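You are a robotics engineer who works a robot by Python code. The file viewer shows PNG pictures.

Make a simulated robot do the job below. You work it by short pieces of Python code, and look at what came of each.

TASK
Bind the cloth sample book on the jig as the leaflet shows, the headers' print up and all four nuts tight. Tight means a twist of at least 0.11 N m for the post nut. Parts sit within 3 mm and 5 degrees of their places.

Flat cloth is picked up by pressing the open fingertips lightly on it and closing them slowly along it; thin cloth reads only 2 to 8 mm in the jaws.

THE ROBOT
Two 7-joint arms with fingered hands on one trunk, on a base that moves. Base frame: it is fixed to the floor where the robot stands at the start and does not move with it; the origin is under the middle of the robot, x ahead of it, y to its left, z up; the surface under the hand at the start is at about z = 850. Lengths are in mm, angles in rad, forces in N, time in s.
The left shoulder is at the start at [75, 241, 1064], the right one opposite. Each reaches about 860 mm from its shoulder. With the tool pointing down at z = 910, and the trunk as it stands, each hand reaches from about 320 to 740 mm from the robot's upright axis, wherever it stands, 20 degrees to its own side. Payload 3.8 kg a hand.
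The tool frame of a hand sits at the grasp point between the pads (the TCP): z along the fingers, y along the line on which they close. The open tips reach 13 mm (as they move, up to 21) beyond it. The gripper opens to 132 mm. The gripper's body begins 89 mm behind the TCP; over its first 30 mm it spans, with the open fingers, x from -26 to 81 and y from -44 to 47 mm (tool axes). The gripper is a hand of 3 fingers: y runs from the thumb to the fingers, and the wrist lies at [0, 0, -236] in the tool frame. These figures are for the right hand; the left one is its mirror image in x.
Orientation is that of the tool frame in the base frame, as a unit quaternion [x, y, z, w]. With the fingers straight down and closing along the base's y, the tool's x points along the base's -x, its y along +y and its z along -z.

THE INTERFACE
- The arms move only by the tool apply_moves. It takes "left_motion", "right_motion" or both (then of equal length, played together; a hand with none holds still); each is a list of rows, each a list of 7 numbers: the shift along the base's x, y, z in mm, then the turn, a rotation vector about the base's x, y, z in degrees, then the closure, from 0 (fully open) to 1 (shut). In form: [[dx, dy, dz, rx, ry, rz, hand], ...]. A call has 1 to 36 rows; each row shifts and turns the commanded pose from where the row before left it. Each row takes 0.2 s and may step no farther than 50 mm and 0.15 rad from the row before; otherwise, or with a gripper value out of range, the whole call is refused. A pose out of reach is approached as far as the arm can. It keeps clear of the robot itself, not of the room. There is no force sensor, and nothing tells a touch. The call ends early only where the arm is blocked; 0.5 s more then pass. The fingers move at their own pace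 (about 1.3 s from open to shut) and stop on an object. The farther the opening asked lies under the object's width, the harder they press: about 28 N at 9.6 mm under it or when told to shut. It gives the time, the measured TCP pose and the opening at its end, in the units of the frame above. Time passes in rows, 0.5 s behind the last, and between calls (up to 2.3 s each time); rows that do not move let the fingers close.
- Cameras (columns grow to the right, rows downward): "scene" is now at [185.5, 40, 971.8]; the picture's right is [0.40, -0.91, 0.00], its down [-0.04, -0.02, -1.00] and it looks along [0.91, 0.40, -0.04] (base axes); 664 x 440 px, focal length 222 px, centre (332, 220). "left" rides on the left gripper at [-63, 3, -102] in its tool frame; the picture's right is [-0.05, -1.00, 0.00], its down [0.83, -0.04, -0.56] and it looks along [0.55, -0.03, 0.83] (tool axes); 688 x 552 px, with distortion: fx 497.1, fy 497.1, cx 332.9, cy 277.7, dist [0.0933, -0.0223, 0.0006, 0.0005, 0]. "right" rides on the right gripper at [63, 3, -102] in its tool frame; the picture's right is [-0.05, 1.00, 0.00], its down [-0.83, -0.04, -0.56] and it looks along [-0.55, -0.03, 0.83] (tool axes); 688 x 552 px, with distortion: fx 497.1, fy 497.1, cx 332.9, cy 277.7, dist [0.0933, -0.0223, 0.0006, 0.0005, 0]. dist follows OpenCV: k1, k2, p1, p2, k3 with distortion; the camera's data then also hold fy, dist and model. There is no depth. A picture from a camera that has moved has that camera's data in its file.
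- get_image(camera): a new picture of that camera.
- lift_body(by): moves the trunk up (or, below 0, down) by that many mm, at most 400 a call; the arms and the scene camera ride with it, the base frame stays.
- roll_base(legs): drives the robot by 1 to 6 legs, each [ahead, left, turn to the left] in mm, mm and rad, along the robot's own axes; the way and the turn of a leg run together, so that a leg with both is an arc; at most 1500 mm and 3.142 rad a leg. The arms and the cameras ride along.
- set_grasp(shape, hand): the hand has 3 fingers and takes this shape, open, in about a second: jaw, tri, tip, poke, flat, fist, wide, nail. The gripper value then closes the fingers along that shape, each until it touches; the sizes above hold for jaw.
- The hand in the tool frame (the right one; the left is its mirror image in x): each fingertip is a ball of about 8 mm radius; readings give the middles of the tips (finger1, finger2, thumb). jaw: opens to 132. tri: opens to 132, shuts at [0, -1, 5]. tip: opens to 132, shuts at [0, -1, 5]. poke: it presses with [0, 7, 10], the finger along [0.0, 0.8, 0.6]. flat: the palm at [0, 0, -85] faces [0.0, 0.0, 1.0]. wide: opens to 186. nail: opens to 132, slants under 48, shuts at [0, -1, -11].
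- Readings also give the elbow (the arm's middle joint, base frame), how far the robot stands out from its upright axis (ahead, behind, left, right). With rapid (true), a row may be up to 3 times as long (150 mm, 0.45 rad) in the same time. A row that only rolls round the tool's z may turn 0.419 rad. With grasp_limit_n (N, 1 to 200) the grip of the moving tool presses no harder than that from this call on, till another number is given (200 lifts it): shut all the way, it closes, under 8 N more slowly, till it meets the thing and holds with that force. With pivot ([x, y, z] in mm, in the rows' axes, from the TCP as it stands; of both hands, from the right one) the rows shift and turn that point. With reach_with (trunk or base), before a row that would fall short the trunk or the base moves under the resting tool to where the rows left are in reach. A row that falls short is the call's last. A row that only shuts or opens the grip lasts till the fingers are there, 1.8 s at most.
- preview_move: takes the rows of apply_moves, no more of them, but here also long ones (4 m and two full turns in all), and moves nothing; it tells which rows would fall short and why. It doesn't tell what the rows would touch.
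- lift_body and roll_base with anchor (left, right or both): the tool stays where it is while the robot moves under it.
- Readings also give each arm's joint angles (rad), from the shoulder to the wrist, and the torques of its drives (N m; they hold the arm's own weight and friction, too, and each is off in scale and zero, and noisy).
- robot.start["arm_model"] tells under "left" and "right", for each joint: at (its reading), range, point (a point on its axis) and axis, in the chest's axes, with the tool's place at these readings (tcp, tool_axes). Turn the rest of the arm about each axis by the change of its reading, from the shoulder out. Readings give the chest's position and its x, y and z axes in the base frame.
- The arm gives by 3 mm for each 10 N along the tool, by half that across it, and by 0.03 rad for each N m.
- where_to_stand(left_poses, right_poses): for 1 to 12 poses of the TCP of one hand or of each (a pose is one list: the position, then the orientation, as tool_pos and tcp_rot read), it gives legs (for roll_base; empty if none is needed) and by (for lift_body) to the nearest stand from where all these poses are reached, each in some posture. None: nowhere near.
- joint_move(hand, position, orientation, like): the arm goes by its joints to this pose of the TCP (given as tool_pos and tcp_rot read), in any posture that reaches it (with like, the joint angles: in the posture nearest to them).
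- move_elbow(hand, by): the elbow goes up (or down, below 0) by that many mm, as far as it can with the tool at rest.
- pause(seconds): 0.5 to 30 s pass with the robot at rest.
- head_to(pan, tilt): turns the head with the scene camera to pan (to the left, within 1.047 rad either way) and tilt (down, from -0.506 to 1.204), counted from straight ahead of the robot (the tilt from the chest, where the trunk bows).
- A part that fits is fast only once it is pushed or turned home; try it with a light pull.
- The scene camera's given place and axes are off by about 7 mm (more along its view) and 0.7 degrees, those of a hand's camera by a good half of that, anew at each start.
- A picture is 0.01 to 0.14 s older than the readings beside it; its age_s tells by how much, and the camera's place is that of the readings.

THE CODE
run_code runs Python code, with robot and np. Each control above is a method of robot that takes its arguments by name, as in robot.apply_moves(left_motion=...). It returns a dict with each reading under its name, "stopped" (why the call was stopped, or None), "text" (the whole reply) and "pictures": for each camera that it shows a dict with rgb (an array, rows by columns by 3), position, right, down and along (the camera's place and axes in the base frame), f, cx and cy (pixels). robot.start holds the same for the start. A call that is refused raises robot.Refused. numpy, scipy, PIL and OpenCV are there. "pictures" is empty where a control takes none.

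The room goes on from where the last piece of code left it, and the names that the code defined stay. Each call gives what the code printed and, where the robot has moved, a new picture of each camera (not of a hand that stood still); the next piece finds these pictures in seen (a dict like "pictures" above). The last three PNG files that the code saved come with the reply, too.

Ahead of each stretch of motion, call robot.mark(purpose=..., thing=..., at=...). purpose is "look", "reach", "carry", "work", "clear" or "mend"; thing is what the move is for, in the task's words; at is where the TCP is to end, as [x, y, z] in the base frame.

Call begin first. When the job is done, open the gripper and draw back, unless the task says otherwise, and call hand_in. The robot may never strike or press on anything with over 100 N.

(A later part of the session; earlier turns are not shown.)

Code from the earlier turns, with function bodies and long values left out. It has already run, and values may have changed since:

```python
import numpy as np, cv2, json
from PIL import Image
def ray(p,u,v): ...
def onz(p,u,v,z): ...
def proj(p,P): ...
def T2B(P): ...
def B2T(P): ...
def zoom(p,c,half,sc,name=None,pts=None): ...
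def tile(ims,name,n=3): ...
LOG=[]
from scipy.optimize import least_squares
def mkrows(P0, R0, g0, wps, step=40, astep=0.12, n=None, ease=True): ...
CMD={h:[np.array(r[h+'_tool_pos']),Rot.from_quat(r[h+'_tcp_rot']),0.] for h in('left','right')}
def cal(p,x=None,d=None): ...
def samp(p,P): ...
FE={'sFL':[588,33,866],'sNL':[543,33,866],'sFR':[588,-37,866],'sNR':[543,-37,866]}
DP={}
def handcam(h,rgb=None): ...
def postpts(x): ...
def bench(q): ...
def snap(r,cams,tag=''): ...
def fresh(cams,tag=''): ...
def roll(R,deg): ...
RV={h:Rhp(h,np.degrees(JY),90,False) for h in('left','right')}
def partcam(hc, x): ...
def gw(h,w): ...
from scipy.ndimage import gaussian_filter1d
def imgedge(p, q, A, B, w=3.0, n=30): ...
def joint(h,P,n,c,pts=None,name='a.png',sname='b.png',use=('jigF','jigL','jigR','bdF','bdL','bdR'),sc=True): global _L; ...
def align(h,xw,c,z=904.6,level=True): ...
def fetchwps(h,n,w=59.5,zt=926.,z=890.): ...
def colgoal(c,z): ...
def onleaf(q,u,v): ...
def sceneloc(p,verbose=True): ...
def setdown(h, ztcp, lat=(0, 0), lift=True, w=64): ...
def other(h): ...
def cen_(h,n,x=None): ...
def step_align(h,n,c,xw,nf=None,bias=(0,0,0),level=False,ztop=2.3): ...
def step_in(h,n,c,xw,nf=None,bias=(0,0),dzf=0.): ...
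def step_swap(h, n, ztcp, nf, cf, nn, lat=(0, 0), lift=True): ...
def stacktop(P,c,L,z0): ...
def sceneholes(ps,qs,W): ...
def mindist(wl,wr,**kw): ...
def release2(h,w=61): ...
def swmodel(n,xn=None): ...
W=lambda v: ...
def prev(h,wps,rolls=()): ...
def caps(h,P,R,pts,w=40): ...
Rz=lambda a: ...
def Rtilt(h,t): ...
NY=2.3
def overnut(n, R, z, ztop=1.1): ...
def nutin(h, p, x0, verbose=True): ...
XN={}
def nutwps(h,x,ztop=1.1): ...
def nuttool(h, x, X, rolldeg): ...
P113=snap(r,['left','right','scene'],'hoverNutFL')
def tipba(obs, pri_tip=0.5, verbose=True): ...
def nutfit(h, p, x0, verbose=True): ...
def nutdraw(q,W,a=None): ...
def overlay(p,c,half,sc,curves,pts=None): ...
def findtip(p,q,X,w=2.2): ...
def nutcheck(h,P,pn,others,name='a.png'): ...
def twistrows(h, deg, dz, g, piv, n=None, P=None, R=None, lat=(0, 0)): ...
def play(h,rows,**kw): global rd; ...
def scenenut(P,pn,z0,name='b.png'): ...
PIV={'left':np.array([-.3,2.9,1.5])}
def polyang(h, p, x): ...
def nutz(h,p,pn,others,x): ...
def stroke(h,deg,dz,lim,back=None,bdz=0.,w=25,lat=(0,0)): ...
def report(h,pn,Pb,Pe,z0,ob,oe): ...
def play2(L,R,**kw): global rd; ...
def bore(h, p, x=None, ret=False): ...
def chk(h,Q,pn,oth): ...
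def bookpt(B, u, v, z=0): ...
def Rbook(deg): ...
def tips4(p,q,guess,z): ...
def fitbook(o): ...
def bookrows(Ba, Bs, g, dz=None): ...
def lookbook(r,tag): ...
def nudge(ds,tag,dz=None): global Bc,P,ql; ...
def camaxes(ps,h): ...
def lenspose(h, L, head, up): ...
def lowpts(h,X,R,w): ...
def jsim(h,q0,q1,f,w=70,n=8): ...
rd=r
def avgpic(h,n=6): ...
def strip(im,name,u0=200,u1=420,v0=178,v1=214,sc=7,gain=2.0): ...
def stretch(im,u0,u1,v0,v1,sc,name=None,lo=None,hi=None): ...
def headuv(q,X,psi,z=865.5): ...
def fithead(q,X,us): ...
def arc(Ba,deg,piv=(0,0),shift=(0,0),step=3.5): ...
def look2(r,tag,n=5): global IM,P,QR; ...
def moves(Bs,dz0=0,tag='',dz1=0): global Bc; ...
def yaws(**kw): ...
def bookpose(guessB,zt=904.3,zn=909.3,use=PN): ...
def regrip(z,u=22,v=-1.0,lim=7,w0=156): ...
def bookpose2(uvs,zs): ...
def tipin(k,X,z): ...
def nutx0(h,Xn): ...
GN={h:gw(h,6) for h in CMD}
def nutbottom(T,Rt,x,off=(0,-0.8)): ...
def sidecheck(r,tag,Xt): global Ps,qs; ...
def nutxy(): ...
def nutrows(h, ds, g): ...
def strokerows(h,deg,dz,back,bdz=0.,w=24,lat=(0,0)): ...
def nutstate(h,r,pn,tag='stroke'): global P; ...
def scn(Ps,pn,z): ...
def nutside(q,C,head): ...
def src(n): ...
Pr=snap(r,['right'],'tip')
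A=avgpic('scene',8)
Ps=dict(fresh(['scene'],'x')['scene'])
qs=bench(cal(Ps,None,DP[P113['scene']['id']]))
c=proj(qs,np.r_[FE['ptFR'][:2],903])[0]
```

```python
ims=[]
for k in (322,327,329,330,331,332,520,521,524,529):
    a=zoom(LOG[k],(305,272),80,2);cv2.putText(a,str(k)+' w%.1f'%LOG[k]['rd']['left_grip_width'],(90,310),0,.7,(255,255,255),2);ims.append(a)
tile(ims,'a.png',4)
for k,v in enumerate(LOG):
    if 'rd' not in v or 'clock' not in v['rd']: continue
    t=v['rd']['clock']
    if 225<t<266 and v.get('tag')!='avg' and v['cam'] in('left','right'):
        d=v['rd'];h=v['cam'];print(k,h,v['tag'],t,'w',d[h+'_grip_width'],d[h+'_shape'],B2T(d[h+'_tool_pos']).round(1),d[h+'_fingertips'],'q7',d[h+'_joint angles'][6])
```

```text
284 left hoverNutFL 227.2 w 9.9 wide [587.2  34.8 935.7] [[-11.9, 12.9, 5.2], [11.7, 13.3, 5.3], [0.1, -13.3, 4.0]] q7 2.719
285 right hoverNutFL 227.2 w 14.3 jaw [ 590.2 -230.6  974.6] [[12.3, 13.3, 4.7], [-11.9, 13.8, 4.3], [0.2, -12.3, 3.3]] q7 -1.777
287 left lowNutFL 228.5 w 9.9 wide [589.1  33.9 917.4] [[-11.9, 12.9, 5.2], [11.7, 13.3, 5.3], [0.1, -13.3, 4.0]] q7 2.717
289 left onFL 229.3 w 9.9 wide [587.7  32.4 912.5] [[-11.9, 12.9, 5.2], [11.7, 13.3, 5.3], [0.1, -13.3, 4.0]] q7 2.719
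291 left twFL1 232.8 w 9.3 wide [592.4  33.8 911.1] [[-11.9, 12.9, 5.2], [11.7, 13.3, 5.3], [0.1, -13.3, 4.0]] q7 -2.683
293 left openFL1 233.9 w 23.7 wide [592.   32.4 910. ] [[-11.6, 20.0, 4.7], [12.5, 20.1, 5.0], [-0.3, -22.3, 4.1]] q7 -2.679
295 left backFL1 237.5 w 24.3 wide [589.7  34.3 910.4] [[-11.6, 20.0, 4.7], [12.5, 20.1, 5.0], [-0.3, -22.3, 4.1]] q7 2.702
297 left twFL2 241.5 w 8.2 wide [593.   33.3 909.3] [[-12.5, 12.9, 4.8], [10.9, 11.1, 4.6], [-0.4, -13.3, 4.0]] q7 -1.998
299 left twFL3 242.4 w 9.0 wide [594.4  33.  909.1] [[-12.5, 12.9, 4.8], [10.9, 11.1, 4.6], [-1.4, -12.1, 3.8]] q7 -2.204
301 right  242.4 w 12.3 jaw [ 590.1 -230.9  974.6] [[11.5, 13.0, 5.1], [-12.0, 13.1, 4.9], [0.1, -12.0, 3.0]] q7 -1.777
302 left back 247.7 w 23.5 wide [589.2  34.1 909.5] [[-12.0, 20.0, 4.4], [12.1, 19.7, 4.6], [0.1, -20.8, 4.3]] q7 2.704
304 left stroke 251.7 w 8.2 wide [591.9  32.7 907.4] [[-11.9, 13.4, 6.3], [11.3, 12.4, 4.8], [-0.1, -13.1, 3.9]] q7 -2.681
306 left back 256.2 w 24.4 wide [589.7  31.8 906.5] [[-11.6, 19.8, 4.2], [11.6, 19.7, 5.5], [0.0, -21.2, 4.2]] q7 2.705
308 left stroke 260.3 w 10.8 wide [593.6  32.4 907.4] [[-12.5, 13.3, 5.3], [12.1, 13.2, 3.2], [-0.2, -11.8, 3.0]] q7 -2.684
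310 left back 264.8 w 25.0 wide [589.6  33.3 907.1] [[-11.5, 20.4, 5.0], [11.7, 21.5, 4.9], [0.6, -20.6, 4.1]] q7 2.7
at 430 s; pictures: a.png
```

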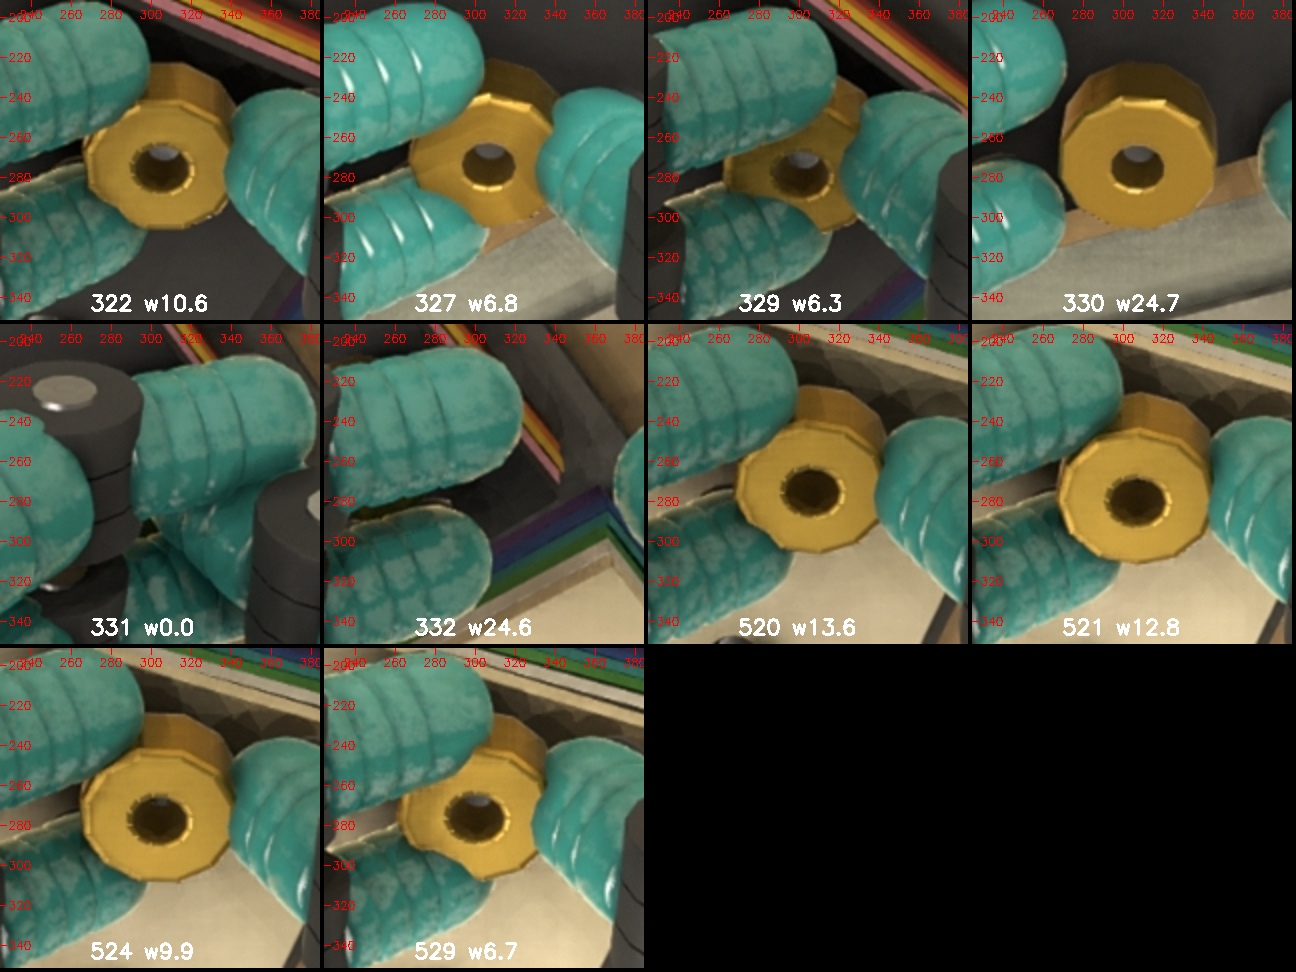

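```python
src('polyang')
ims=[]
for k in (308,310,312,322,325,327,329,330,520,521,524,529):
    p=LOG[k];x=nutfit('left',p,XN['left'],False);o,im=bore('left',p,x);print(k,p['tag'],'q7',p['rd']['left_joint angles'][6],'poly',polyang('left',p,x)[:2],x[:3].round(2),o);im=im.copy();cv2.putText(im,str(k),(10,290),0,.7,(255,255,255),2);ims.append(im)
tile(ims,'a.png',4)
for uv,U in(((441,169.5),578.5),((423,164),601),((452,166),590)):
    d=ray(qs,*uv);o=qs['position'];print((o+d*(U-o[0])/d[0]).round(1))
```

```text
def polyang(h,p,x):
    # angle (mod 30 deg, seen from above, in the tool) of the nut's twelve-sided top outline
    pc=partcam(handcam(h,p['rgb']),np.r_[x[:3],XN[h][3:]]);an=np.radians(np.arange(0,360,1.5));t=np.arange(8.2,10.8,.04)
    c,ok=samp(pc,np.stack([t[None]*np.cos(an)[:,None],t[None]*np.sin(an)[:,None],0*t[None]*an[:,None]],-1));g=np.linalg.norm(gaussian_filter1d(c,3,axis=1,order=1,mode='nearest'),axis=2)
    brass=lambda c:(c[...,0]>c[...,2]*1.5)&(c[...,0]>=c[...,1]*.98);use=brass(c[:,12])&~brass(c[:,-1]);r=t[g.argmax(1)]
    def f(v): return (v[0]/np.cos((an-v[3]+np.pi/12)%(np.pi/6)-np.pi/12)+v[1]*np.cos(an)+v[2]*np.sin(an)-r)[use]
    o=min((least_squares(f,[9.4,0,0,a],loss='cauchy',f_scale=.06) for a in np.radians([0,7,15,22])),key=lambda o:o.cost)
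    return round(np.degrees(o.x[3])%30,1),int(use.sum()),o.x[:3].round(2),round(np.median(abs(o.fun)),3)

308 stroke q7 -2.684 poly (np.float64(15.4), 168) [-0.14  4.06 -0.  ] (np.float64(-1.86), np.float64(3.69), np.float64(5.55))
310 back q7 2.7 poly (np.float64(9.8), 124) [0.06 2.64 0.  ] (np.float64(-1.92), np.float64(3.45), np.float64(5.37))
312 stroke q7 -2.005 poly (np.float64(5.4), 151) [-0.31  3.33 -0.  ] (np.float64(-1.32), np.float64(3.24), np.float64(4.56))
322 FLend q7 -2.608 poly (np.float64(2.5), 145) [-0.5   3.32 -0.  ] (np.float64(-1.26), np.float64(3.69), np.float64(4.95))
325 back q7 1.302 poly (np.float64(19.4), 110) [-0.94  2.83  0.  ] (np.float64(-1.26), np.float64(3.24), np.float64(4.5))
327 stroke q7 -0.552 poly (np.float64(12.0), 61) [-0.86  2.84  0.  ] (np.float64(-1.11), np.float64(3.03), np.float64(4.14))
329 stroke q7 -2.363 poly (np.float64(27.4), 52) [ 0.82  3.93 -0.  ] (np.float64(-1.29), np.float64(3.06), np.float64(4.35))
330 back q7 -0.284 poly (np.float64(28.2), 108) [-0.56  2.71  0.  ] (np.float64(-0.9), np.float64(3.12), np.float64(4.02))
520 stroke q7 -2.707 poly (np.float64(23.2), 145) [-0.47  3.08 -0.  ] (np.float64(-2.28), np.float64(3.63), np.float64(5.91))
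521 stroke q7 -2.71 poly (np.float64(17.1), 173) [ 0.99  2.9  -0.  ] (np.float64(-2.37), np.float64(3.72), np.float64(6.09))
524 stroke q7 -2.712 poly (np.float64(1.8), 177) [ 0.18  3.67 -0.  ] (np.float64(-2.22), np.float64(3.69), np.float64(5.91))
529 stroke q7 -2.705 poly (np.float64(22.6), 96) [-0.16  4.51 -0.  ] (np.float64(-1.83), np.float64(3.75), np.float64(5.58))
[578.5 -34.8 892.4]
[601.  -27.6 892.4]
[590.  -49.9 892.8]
at 430 s; pictures: a.png
```

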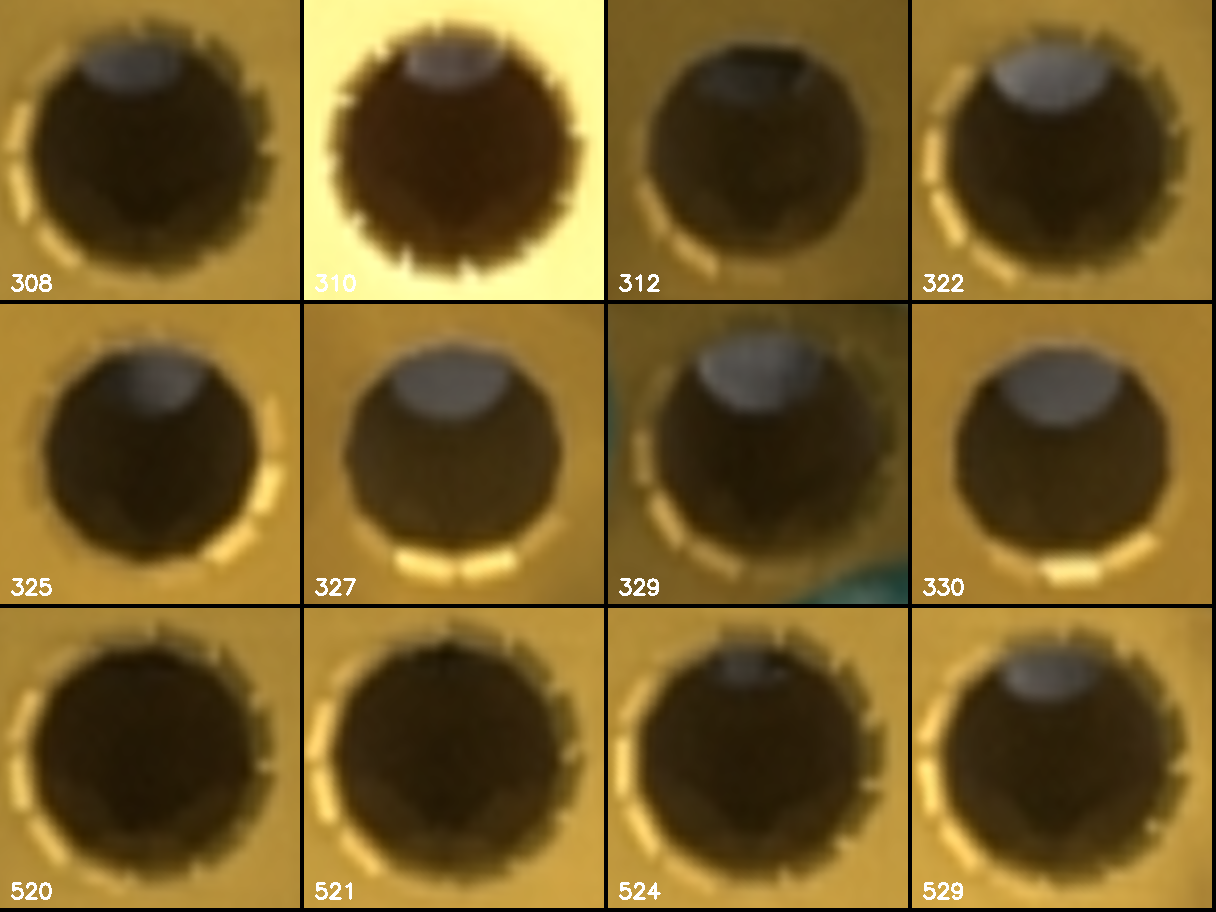

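```python
A=avgpic('scene',10);Ps['rgb']=np.clip(A,0,255).astype(np.uint8);Pb=dict(Ps);Pb['rgb']=np.clip(255*(A/255)**.55,0,255).astype(np.uint8)
an=np.linspace(0,6.284,25)
def ring(X,r,z): return proj(qs,np.c_[X[0]+r*np.cos(an),X[1]+r*np.sin(an),z+0*an])
ims=[]
for pn,p in(('NL',Pb),('NR',Ps)):
    X=FE['pt'+pn];c=proj(qs,X-[0,0,4])[0]
    ims.append(zoom(p,c,(14,14),20));ims.append(overlay(p,c,(14,14),20,[ring(X,2,900.4),ring(X,2.9,891.5)]))
tile(ims,'a.png',2);print(qs['position'])
zoom(Pb,(425,195),(110,45),6,'b.png')
```

```text
[386.47179763  60.85789573 939.10741835]
at 430 s; pictures: a.png, b.png
```

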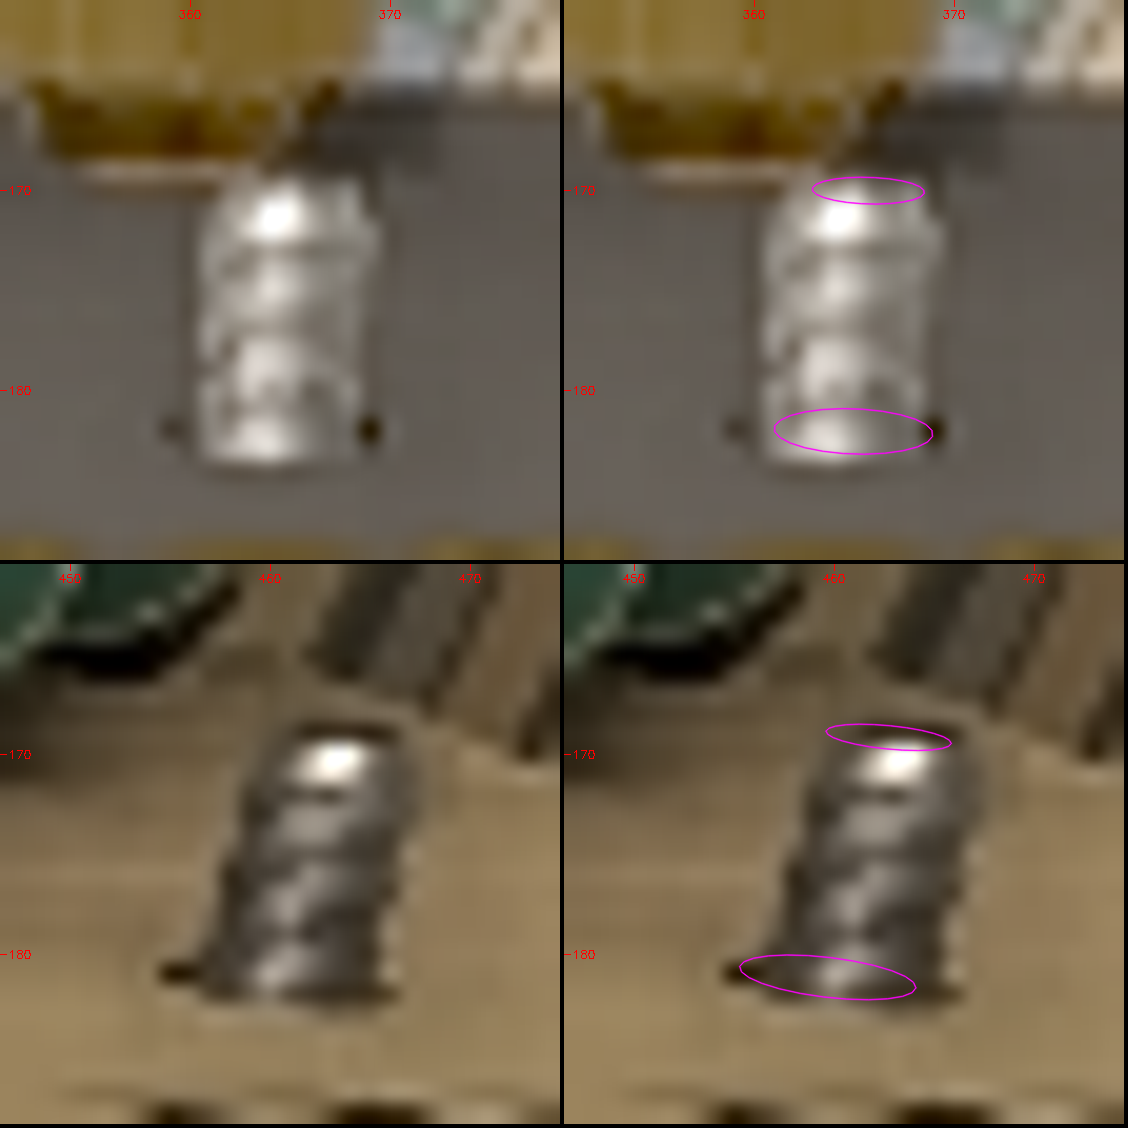

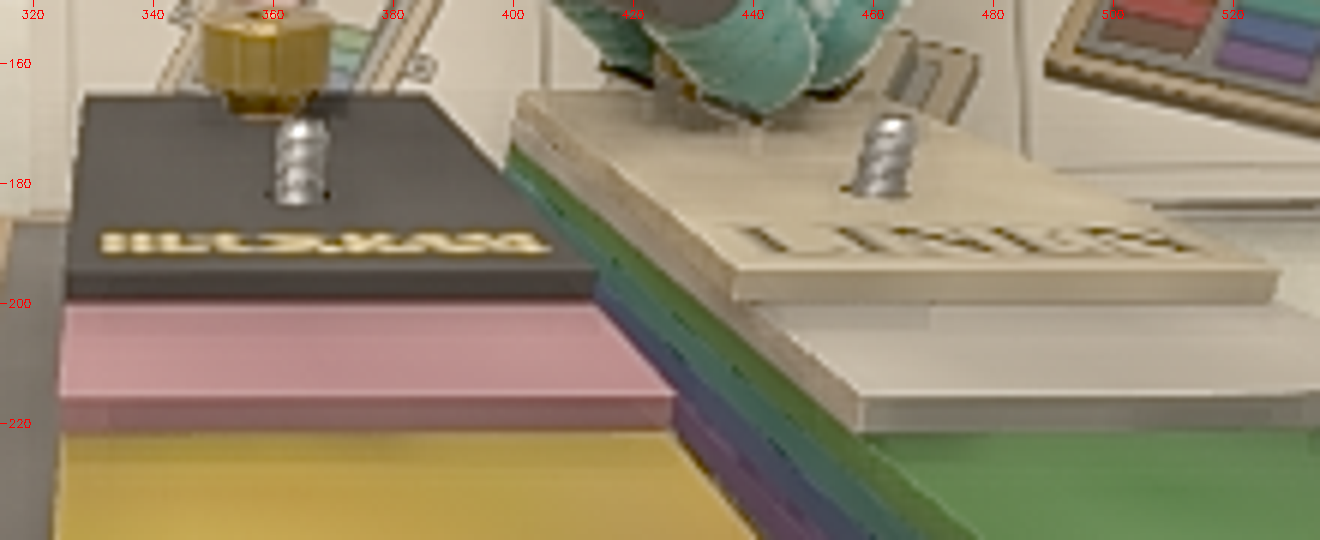

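```python
p=Pr['right'];q=cal(p);Xn=onz(bench(q),275,193,867.3);print(Xn)
x0=nutx0('right',Xn);print(x0.round(2))
x=nutin('right',p,x0);x2=nutfit('right',p,x);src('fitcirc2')
d=B2T(CMD['right'][1].apply(x[:3]-[0,NY,0.3]));Pg=B2T(CMD['right'][0])+d;print('shift',d.round(2),'Pg',Pg.round(2))
Rg_=CMD['right'][1]
for w in(46,26):
    for t in([12,w/2+8,5],[-12,w/2+8,5],[0,-w/2-9,4],[12,w/2+8+17,-12],[-12,w/2+8+17,-12],[0,-w/2-26,-13]): print(w,t,(Pg+B2T(Rg_.apply(t))).round(1))
hc=handcam('right',p['rgb']);overlay(p,(275,190),60,7,[proj(hc,postpts(x)(np.c_[r_*np.cos(an),r_*np.sin(an),0*an])) for r_ in(3.1,9.7)])
Image.fromarray(overlay(p,(275,190),60,7,[proj(hc,postpts(x)(np.c_[r_*np.cos(an),r_*np.sin(an),0*an])) for r_ in(3.1,9.7)])).save('a.png')
```

```text
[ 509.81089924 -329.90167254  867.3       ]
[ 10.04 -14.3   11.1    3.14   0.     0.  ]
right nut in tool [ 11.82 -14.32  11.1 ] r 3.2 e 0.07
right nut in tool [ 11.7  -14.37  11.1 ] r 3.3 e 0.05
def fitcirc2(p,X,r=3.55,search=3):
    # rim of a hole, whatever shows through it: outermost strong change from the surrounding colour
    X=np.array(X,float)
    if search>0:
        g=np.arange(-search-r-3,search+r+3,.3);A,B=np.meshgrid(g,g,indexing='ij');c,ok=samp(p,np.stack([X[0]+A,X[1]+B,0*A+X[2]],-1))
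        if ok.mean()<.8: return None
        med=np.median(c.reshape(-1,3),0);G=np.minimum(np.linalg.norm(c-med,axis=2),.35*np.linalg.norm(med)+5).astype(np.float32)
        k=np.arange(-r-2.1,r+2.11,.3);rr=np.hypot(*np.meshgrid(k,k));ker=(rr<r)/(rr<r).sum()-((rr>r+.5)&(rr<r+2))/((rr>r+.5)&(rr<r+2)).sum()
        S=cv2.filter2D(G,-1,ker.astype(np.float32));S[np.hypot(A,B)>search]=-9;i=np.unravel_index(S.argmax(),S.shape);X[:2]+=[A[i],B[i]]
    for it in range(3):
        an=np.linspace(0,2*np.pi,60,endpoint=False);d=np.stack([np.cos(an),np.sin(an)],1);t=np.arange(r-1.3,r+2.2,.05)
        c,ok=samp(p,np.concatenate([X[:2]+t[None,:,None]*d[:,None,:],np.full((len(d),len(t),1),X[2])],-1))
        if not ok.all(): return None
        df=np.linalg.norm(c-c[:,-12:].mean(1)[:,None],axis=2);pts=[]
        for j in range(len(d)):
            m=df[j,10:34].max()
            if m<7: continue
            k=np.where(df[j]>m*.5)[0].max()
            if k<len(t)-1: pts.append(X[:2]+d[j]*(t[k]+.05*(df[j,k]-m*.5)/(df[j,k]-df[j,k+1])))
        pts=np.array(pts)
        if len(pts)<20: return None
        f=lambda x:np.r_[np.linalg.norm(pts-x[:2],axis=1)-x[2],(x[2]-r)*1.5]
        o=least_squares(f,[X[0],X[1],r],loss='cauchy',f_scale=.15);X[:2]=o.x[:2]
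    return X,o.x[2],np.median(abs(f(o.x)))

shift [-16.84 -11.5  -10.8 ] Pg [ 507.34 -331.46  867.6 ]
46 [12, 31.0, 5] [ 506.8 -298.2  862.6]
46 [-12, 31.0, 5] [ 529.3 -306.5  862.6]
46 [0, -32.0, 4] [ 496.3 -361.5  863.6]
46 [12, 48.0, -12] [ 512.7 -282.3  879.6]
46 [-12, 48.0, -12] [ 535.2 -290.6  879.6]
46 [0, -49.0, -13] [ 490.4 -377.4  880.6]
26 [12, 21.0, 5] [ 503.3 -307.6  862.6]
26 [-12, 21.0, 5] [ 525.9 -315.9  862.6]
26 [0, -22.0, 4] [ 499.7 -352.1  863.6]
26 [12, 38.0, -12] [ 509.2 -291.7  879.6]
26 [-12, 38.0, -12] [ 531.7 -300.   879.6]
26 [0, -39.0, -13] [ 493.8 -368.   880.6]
at 430 s; pictures: a.png
```

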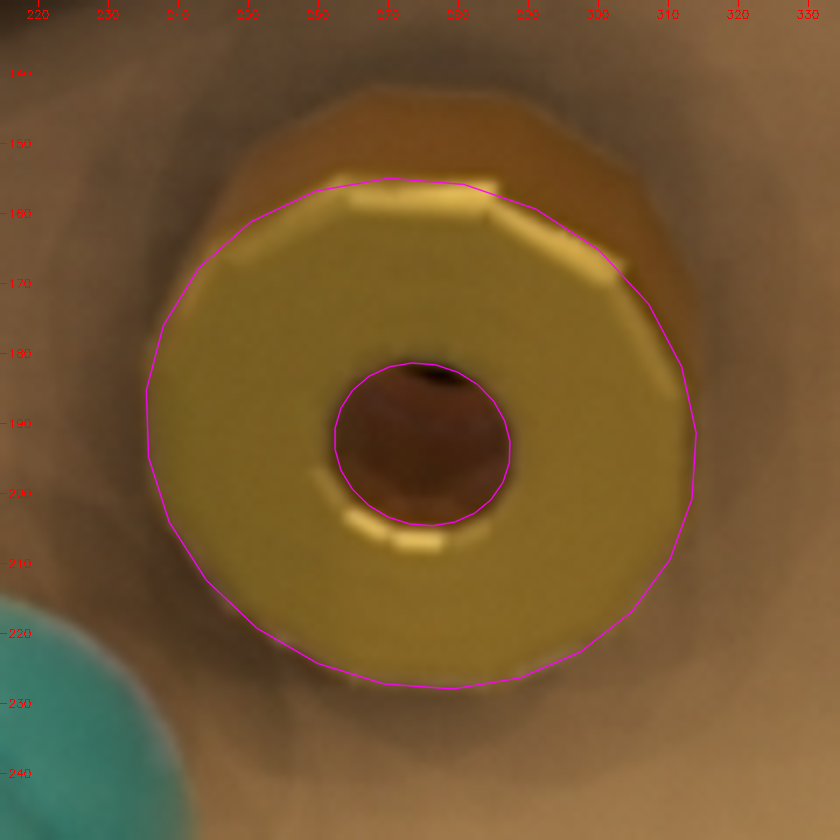

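```python
Nn=CMD['right'][0]+CMD['right'][1].apply(x[:3]);Rg2=roll(RV['right'],15.6);Pg=B2T(Nn-Rg2.apply([0,NY,0.2]));print(Pg)
P0=B2T(CMD['right'][0])
R,_,_=mkrows(*CMD['right'],[(np.r_[Pg[:2]+.15*(P0-Pg)[:2],Pg[2]+6],Rg2,gw('right',29),7),(Pg,None,gw('right',26),4)])
L=strokerows('left',315,-0.6,315,bdz=0.2)
robot.mark(purpose="work",thing="nut on far right post (turn it on); other hand reaches round the next nut",at=[float(v) for v in CMD['left'][0]+[0,0,-.4]])
print(len(L),len(R))
r=play2(L,R,grasp_limit_n=12)
nutstate('left',r,'FR')
Pr=snap(r,['right'],'round');xr=nutin('right',Pr['right'],np.r_[0,NY,.2,np.pi,0,0])
```

```text
[ 507.50439929 -331.51339169  867.5       ]
32 6
left at [592.  -38.2 905.9] err [ 0.5 -1.9 -0.3] [-0.15 -0.45  0.  ] w 6.2 q [2.094, 0.459, -1.206, 1.733, 1.658, -1.663, -2.707] t 437.7
   tips [[-12.0, 9.9, 4.8], [11.6, 12.6, 5.2], [0.0, -12.7, 4.2]] tq [0.32, -0.4, -0.03]
right at [ 510.2 -333.1  869.7] err [ 2.7 -1.6  2.2] [ 0.04  0.11 -0.19] w 27.6 q [1.033, 2.274, -0.799, 2.414, -1.229, 1.047, 2.435] t 437.7
   tips [[12.4, 20.6, 4.5], [-11.7, 20.9, 5.2], [0.1, -22.8, 4.0]] tq [-0.06, 0.15, -0.35]
loc left 0 pts 1 lines d [ 0.55  0.29 -0.13 -0.04  0.05 -0.05] res [ 0.3 -0.2]
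[('jigR', 40)]
FR poly (np.float64(14.0), 118) xy [0.23 3.93] edge -1.38 TCP [591.34 -37.94 906.48] cmd z 906.2 top [590.89 -34.03 907.7 ]
right nut in tool [-0.17  1.73  0.2 ] r 3.14 e 0.1
at 438 s; pictures: scene, right, a.png
```

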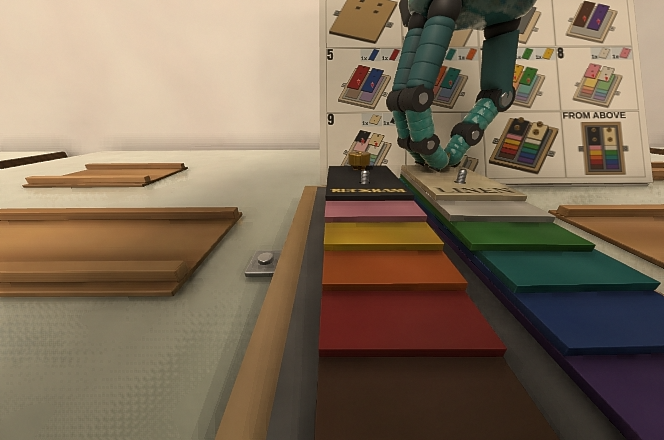

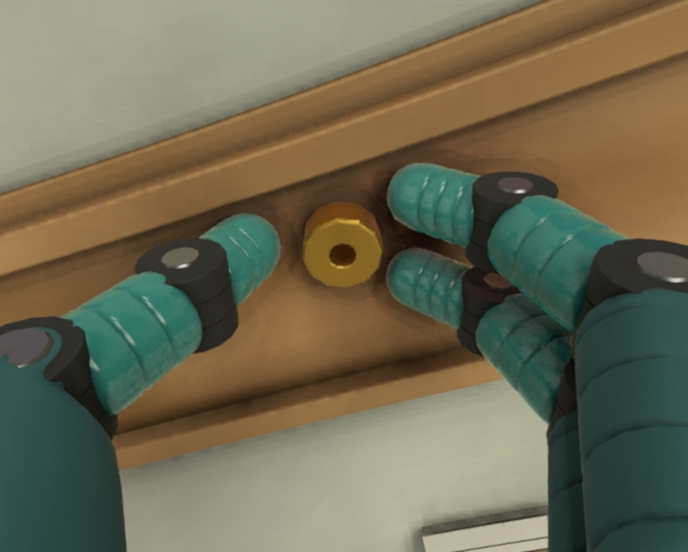

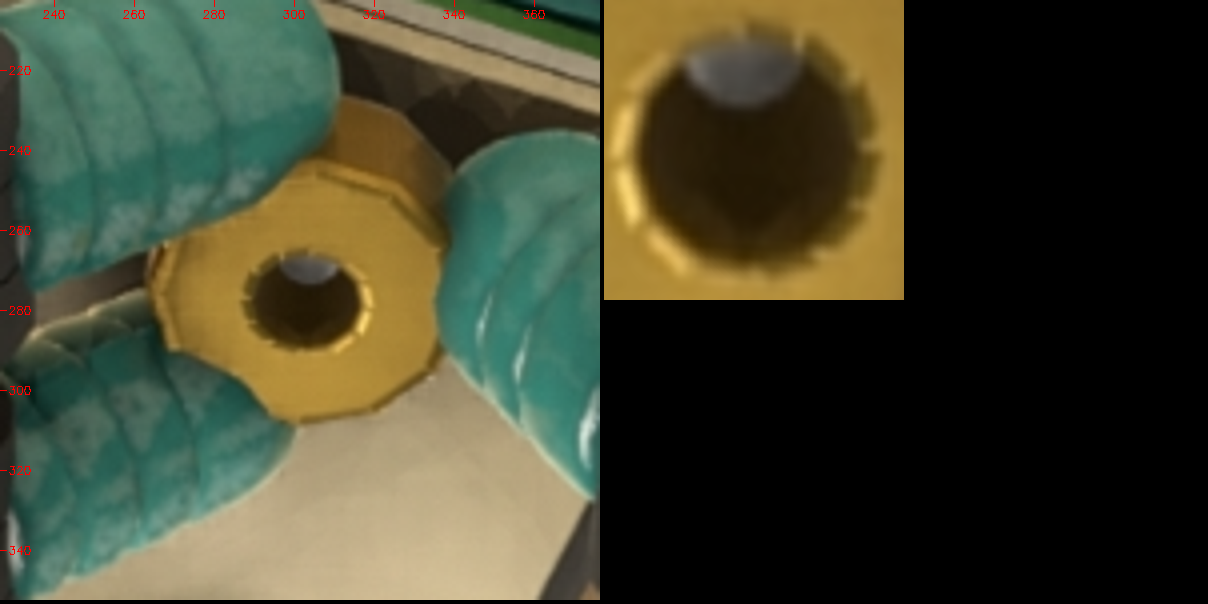

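```python
XN['right']=np.r_[0,NY,.2,np.pi,0,0]
pr=dict(Pr['right']);pr['rgb']=np.clip(avgpic('right',5),0,255).astype(np.uint8)
def polyfit(h,p,x,ret=False):
    pc=partcam(handcam(h,p['rgb']),np.r_[x[:3],np.pi,0,0]);an=np.radians(np.arange(0,360,1.5));t=np.arange(8.4,10.8,.04)
    c,ok=samp(pc,np.stack([t[None]*np.cos(an)[:,None],t[None]*np.sin(an)[:,None],0*t[None]*an[:,None]],-1));g=np.linalg.norm(gaussian_filter1d(c,3,axis=1,order=1,mode='nearest'),axis=2)
    r=t[g.argmax(1)];use=(c[:,8,1]>c[:,8,2]*1.6)&(c[:,8,0]>=c[:,8,1]*.98)
    def f(v): return (v[0]/np.cos((an-v[3]+np.pi/12)%(np.pi/6)-np.pi/12)+v[1]*np.cos(an)+v[2]*np.sin(an)-r)[use]
    o=min((least_squares(f,[9.4,0,0,a],loss='cauchy',f_scale=.06) for a in np.radians([0,7,15,22])),key=lambda o:o.cost)
    return round(np.degrees(o.x[3])%30,1),int(use.sum()),o.x[:3].round(2),round(np.median(abs(o.fun)),3)
print('before',polyfit('right',p,x),x[:3].round(2))
for z in(0.2,1.2,2.4):
    xx=nutin('right',pr,np.r_[-.6*z,NY,z,np.pi,0,0]);print(z,polyfit('right',pr,xx))
print('left',polyfit('left',LOG[330],nutfit('left',LOG[330],XN['left'],False)),polyfit('left',LOG[310],nutfit('left',LOG[310],XN['left'],False)))
zoom(pr,(340,245),(130,100),4,'a.png');print(rd['right_joint torques'])
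```

```text
before (np.float64(25.3), 240, array([ 9.5 , -0.06,  0.21]), np.float64(0.084)) [ 11.82 -14.32  11.1 ]
right nut in tool [-0.17  1.73  0.2 ] r 3.15 e 0.1
0.2 (np.float64(20.6), 240, array([9.42, 0.02, 0.17]), np.float64(0.094))
right nut in tool [-0.77  1.73  1.2 ] r 3.18 e 0.1
1.2 (np.float64(20.4), 240, array([9.51, 0.02, 0.18]), np.float64(0.094))
right nut in tool [-1.5   1.72  2.4 ] r 3.21 e 0.1
2.4 (np.float64(20.5), 240, array([9.62, 0.02, 0.18]), np.float64(0.097))
left (np.float64(1.5), 240, array([ 9.29, -0.09, -0.08]), np.float64(0.156)) (np.float64(10.0), 240, array([ 8.88,  0.25, -0.07]), np.float64(0.085))
[2.83, 7.75, 3.37, -2.06, -0.06, 0.15, -0.35]
at 438 s; pictures: a.png
```

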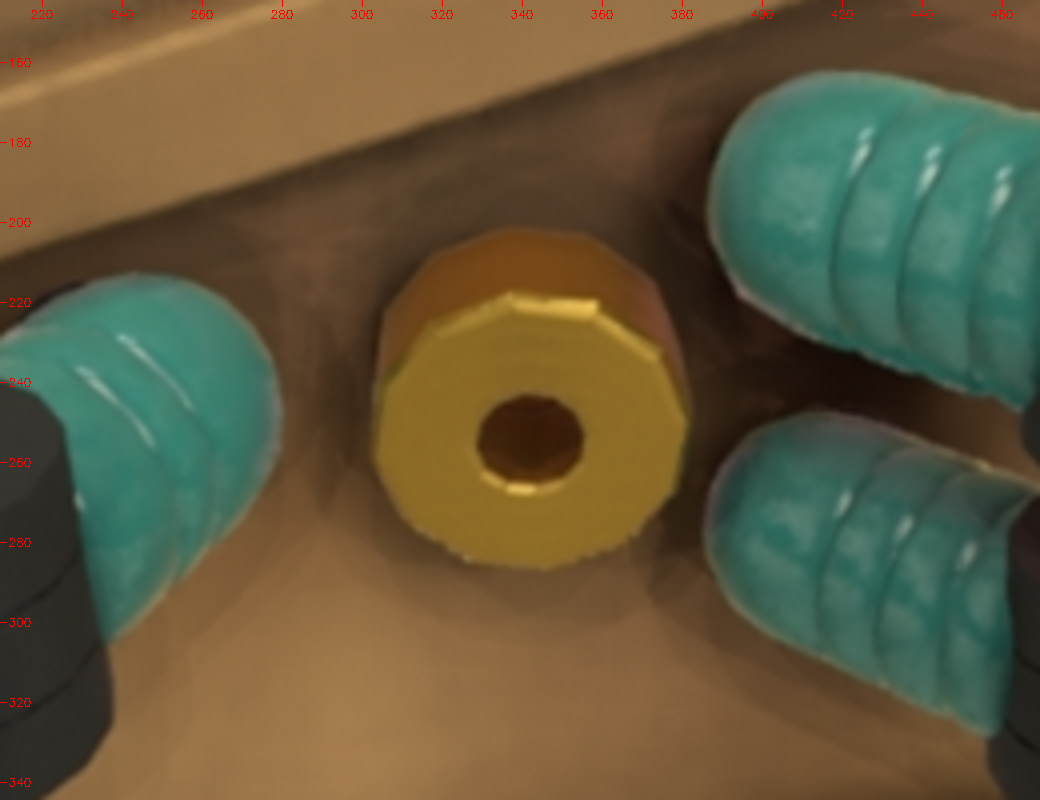

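```python
g=CMD['right'][2]
R=[list(map(float,np.r_[T2B([.5,-.2,-.6]),0,0,0,g]))]*2
L=strokerows('left',315,-0.3,315,bdz=0.2)
robot.mark(purpose="work",thing="nut on far right post (turn it down onto the header)",at=[float(v) for v in CMD['left'][0]+[0,0,-.1]])
r=play2(L,R,grasp_limit_n=12)
nutstate('left',r,'FR')
Pr=snap(r,['right'],'round');pr=Pr['right']
for z in(0.2,1.2):
    xx=nutin('right',pr,np.r_[-.6*z,NY,z,np.pi,0,0]);print(z,polyfit('right',pr,xx))
```

```text
left at [591.9 -37.1 906.3] err [ 0.3 -0.8  0.2] [-0.25 -0.21  0.  ] w 6.4 q [2.073, 0.457, -1.189, 1.738, 1.644, -1.677, -2.707] t 446.0
   tips [[-12.0, 9.9, 4.8], [11.4, 9.5, 5.0], [0.0, -12.7, 4.2]] tq [0.22, 0.02, 0.04]
right at [ 510.9 -332.4  867.6] err [ 2.3 -0.5  1.3] [ 0.29  0.14 -0.19] w 26.7 q [1.03, 2.269, -0.799, 2.407, -1.229, 1.047, 2.431] t 446.0
   tips [[12.4, 20.6, 4.5], [-11.7, 20.9, 5.2], [0.9, -21.7, 4.4]] tq [-0.24, 0.15, -0.25]
loc left 0 pts 1 lines d [ 0.49  0.26 -0.12 -0.03  0.04 -0.04] res [ 0.2 -0.1]
[('jigR', 39)]
FR poly (np.float64(11.8), 98) xy [-0.49  2.86] edge -0.9 TCP [591.21 -36.9  906.65] cmd z 906.1 top [590.88 -34.03 906.55]
right nut in tool [1.33 1.7  0.2 ] r 3.14 e 0.1
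0.2 (np.float64(20.9), 240, array([ 9.43, -0.  ,  0.18]), np.float64(0.11))
right nut in tool [0.74 1.7  1.2 ] r 3.17 e 0.1
1.2 (np.float64(21.2), 240, array([ 9.53, -0.02,  0.18]), np.float64(0.112))
at 446 s; pictures: scene, a.png
```

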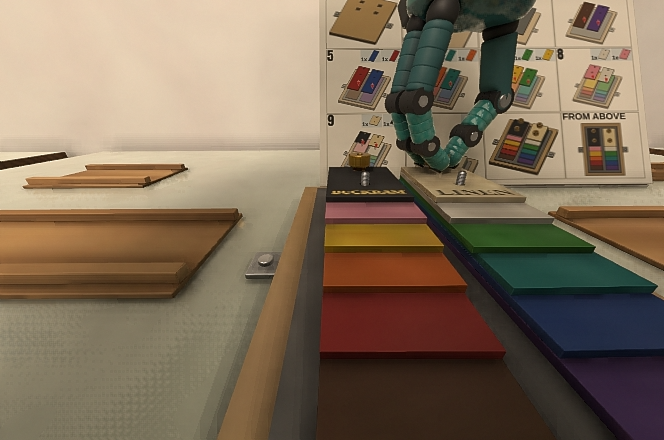

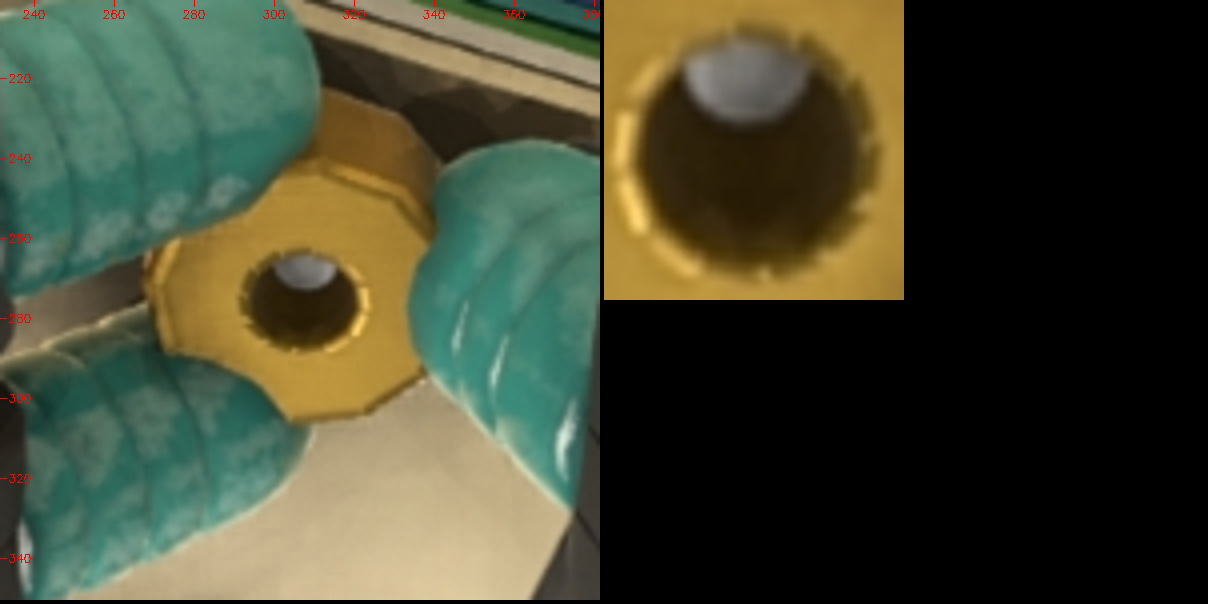

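```python
def backrows(h,back,bdz=0.,w=24,lat=(0,0)):
    go_=gw(h,w);rb,Pb,Rb=twistrows(h,-back,bdz,go_,PIV[h],lat=lat);return [[0,0,0,0,0,0,go_]]+rb
def fwdrows(h,deg,dz=0.,lat=(0,0)):
    return [[0,0,0,0,0,0,GN[h]]]+twistrows(h,deg,dz,GN[h],PIV[h],lat=lat)[0]
robot.mark(purpose="work",thing="nut on far right post (tighten)",at=[float(v) for v in CMD['left'][0]])
r=play('left',backrows('left',165,0.2))
nutstate('left',r,'FR','back')
A=avgpic('scene',8);Ps=dict(fresh(['scene'],'x')['scene']);Ps['rgb']=np.clip(255*(A/255)**.7,0,255).astype(np.uint8)
qs=bench(cal(Ps,None,DP[P113['scene']['id']]));c=proj(qs,np.r_[FE['ptFR'][:2],899])[0]
tile([zoom(Ps,c,(26,20),13),zoom(Ps,proj(qs,np.r_[FE['ptFL'][:2],899])[0],(26,20),13),scn(Ps,'FR',905.2),scn(Ps,'FL',905.2)],'b.png',2)
```

```text
left at [591.9 -30.3 904.9] err [ 0.5  0.2 -1.4] [0.02 0.11 0.11] w 24.8 q [2.166, 0.508, -1.302, 1.751, 1.735, -1.567, 0.159] t 448.9
   tips [[-11.2, 20.0, 4.9], [11.5, 19.6, 4.5], [0.4, -21.5, 3.7]] tq [13.74, 3.77, 4.36, -0.36, 0.05, 0.07, 0.08]
loc left 0 pts 3 lines d [ 0.39 -0.01 -0.18 -0.    0.03  0.08] res [-0.4  0.3  0.   0.  -0.   0. ]
[('jigF', 14), ('jigL', 5), ('jigR', 22)]
FR poly (np.float64(27.3), 90) xy [-1.5  3.8] edge -0.96 TCP [591.9  -30.61 905.72] cmd z 906.3 top [591.   -34.44 904.81]
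at 449 s; pictures: scene, left, a.png, b.png
```

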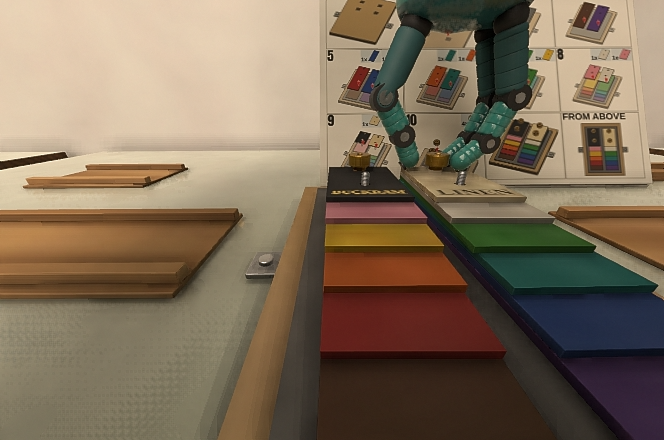

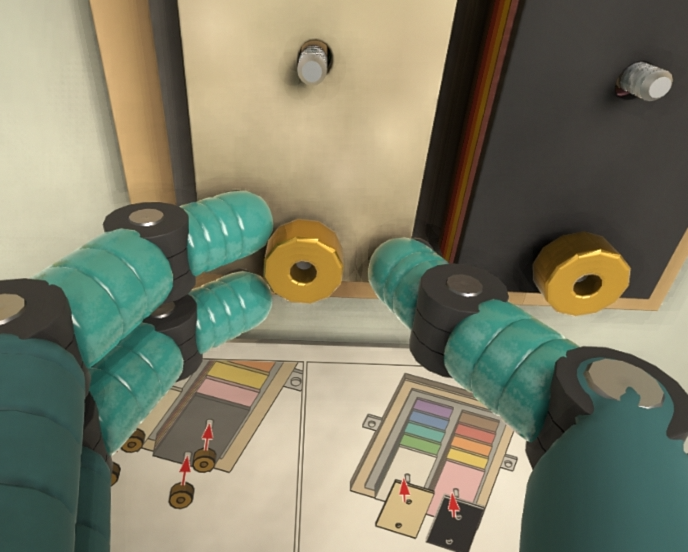

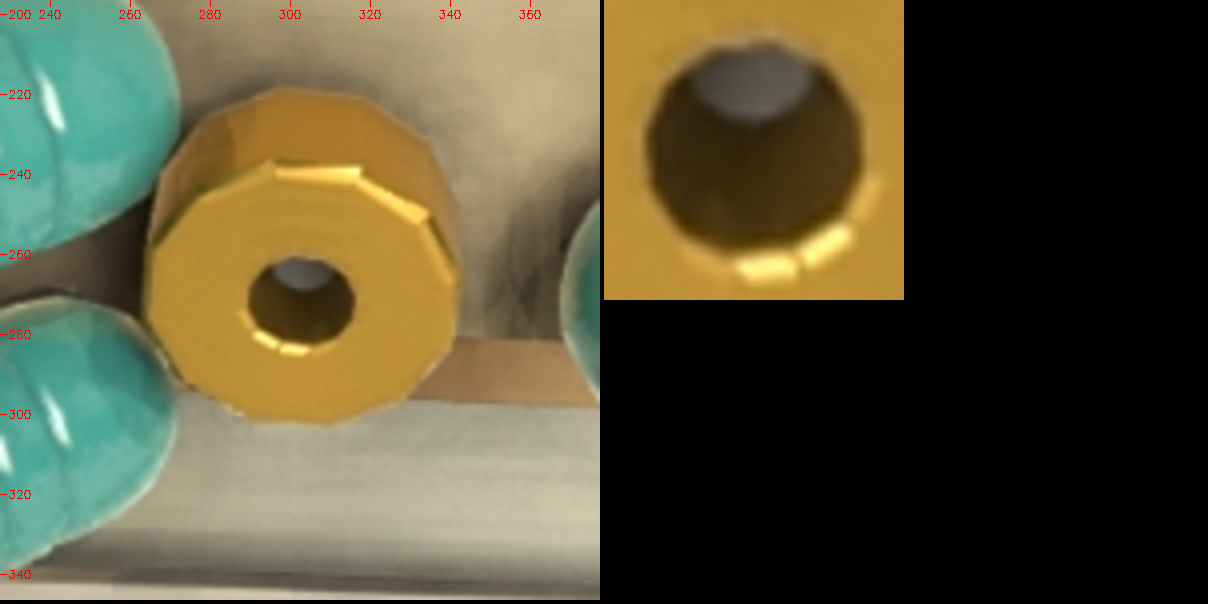

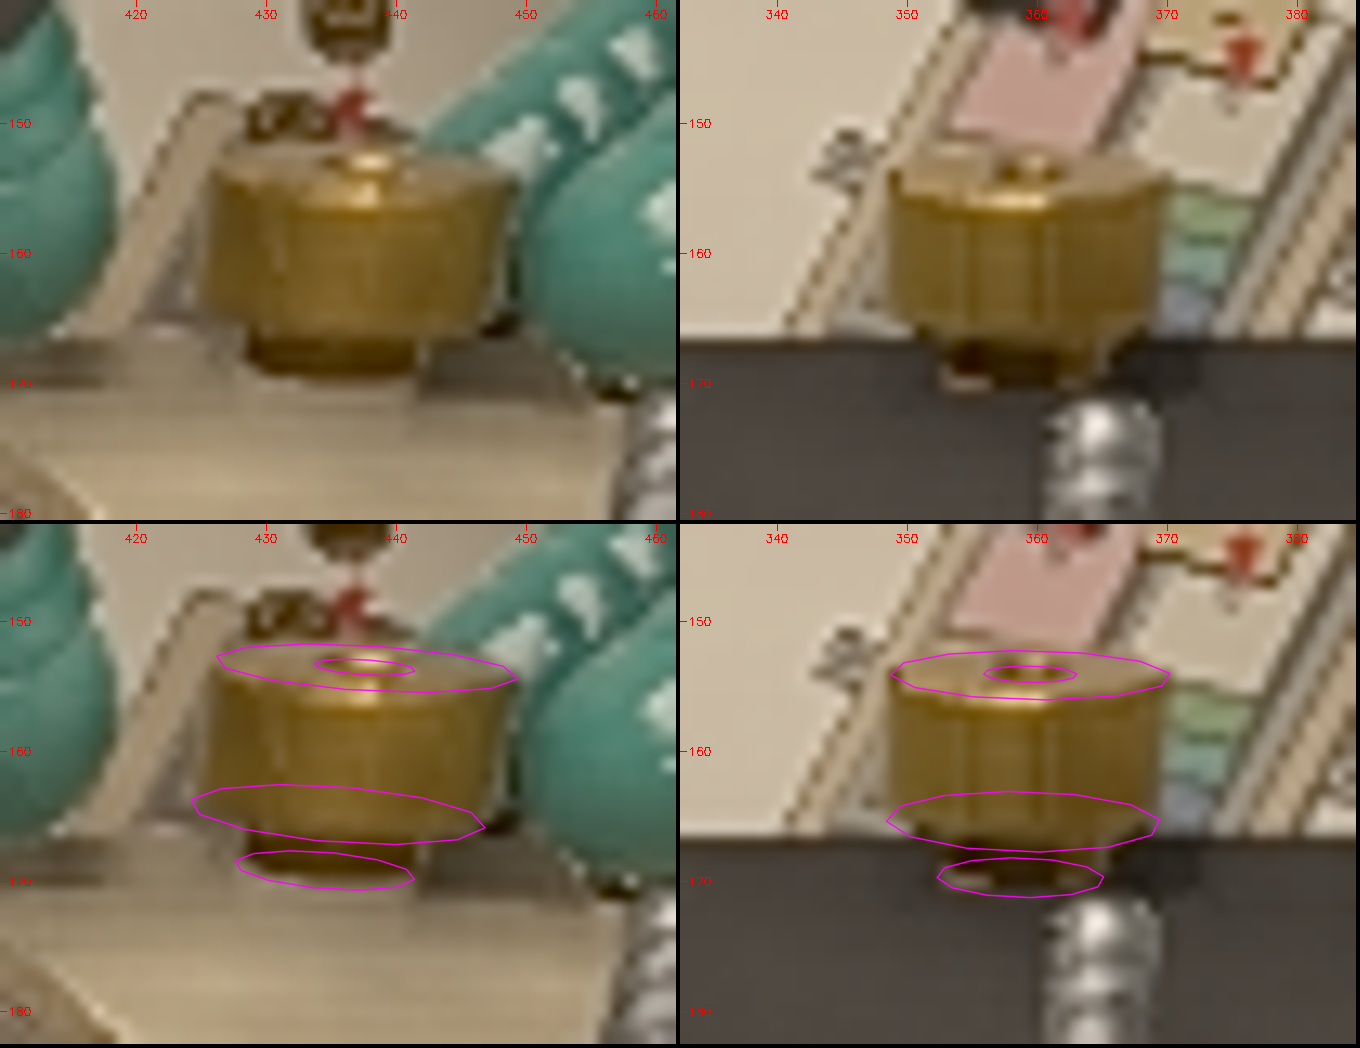

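```python
r=play('left',fwdrows('left',165,-0.2),grasp_limit_n=12)
nutstate('left',r,'FR')
def both(pn,oth='FL',z=905.2):
    global Ps,qs
    A=avgpic('scene',8);Ps=dict(fresh(['scene'],'x')['scene']);Ps['rgb']=np.clip(255*(A/255)**.7,0,255).astype(np.uint8)
    qs=bench(cal(Ps,None,DP[P113['scene']['id']]))
    tile([zoom(Ps,proj(qs,np.r_[FE['pt'+k][:2],899])[0],(26,20),13) for k in(pn,oth)]+[scn(Ps,k,z) for k in(pn,oth)],'b.png',2)
```

```text
left at [592.1 -39.4 904.9] err [ 0.6 -3.  -1.2] [-0.36 -0.2   0.  ] w 6.0 q [2.073, 0.454, -1.189, 1.731, 1.644, -1.676, -2.71] t 451.2
   tips [[-12.5, 9.8, 4.2], [12.6, 1.8, 0.9], [0.5, -7.8, 2.0]] tq [14.23, 4.96, 4.13, -0.28, -0.07, -1.41, -0.1]
loc left 0 pts 1 lines d [ 0.49  0.26 -0.11 -0.04  0.05 -0.05] res [ 0.3 -0.2]
[('jigR', 40)]
FR poly (np.float64(27.0), 35) xy [1.82 3.73] edge -0.21 TCP [591.58 -38.72 905.54] cmd z 906.1 top [591.13 -35.05 908.91]
at 451 s; pictures: scene, left, a.png
```

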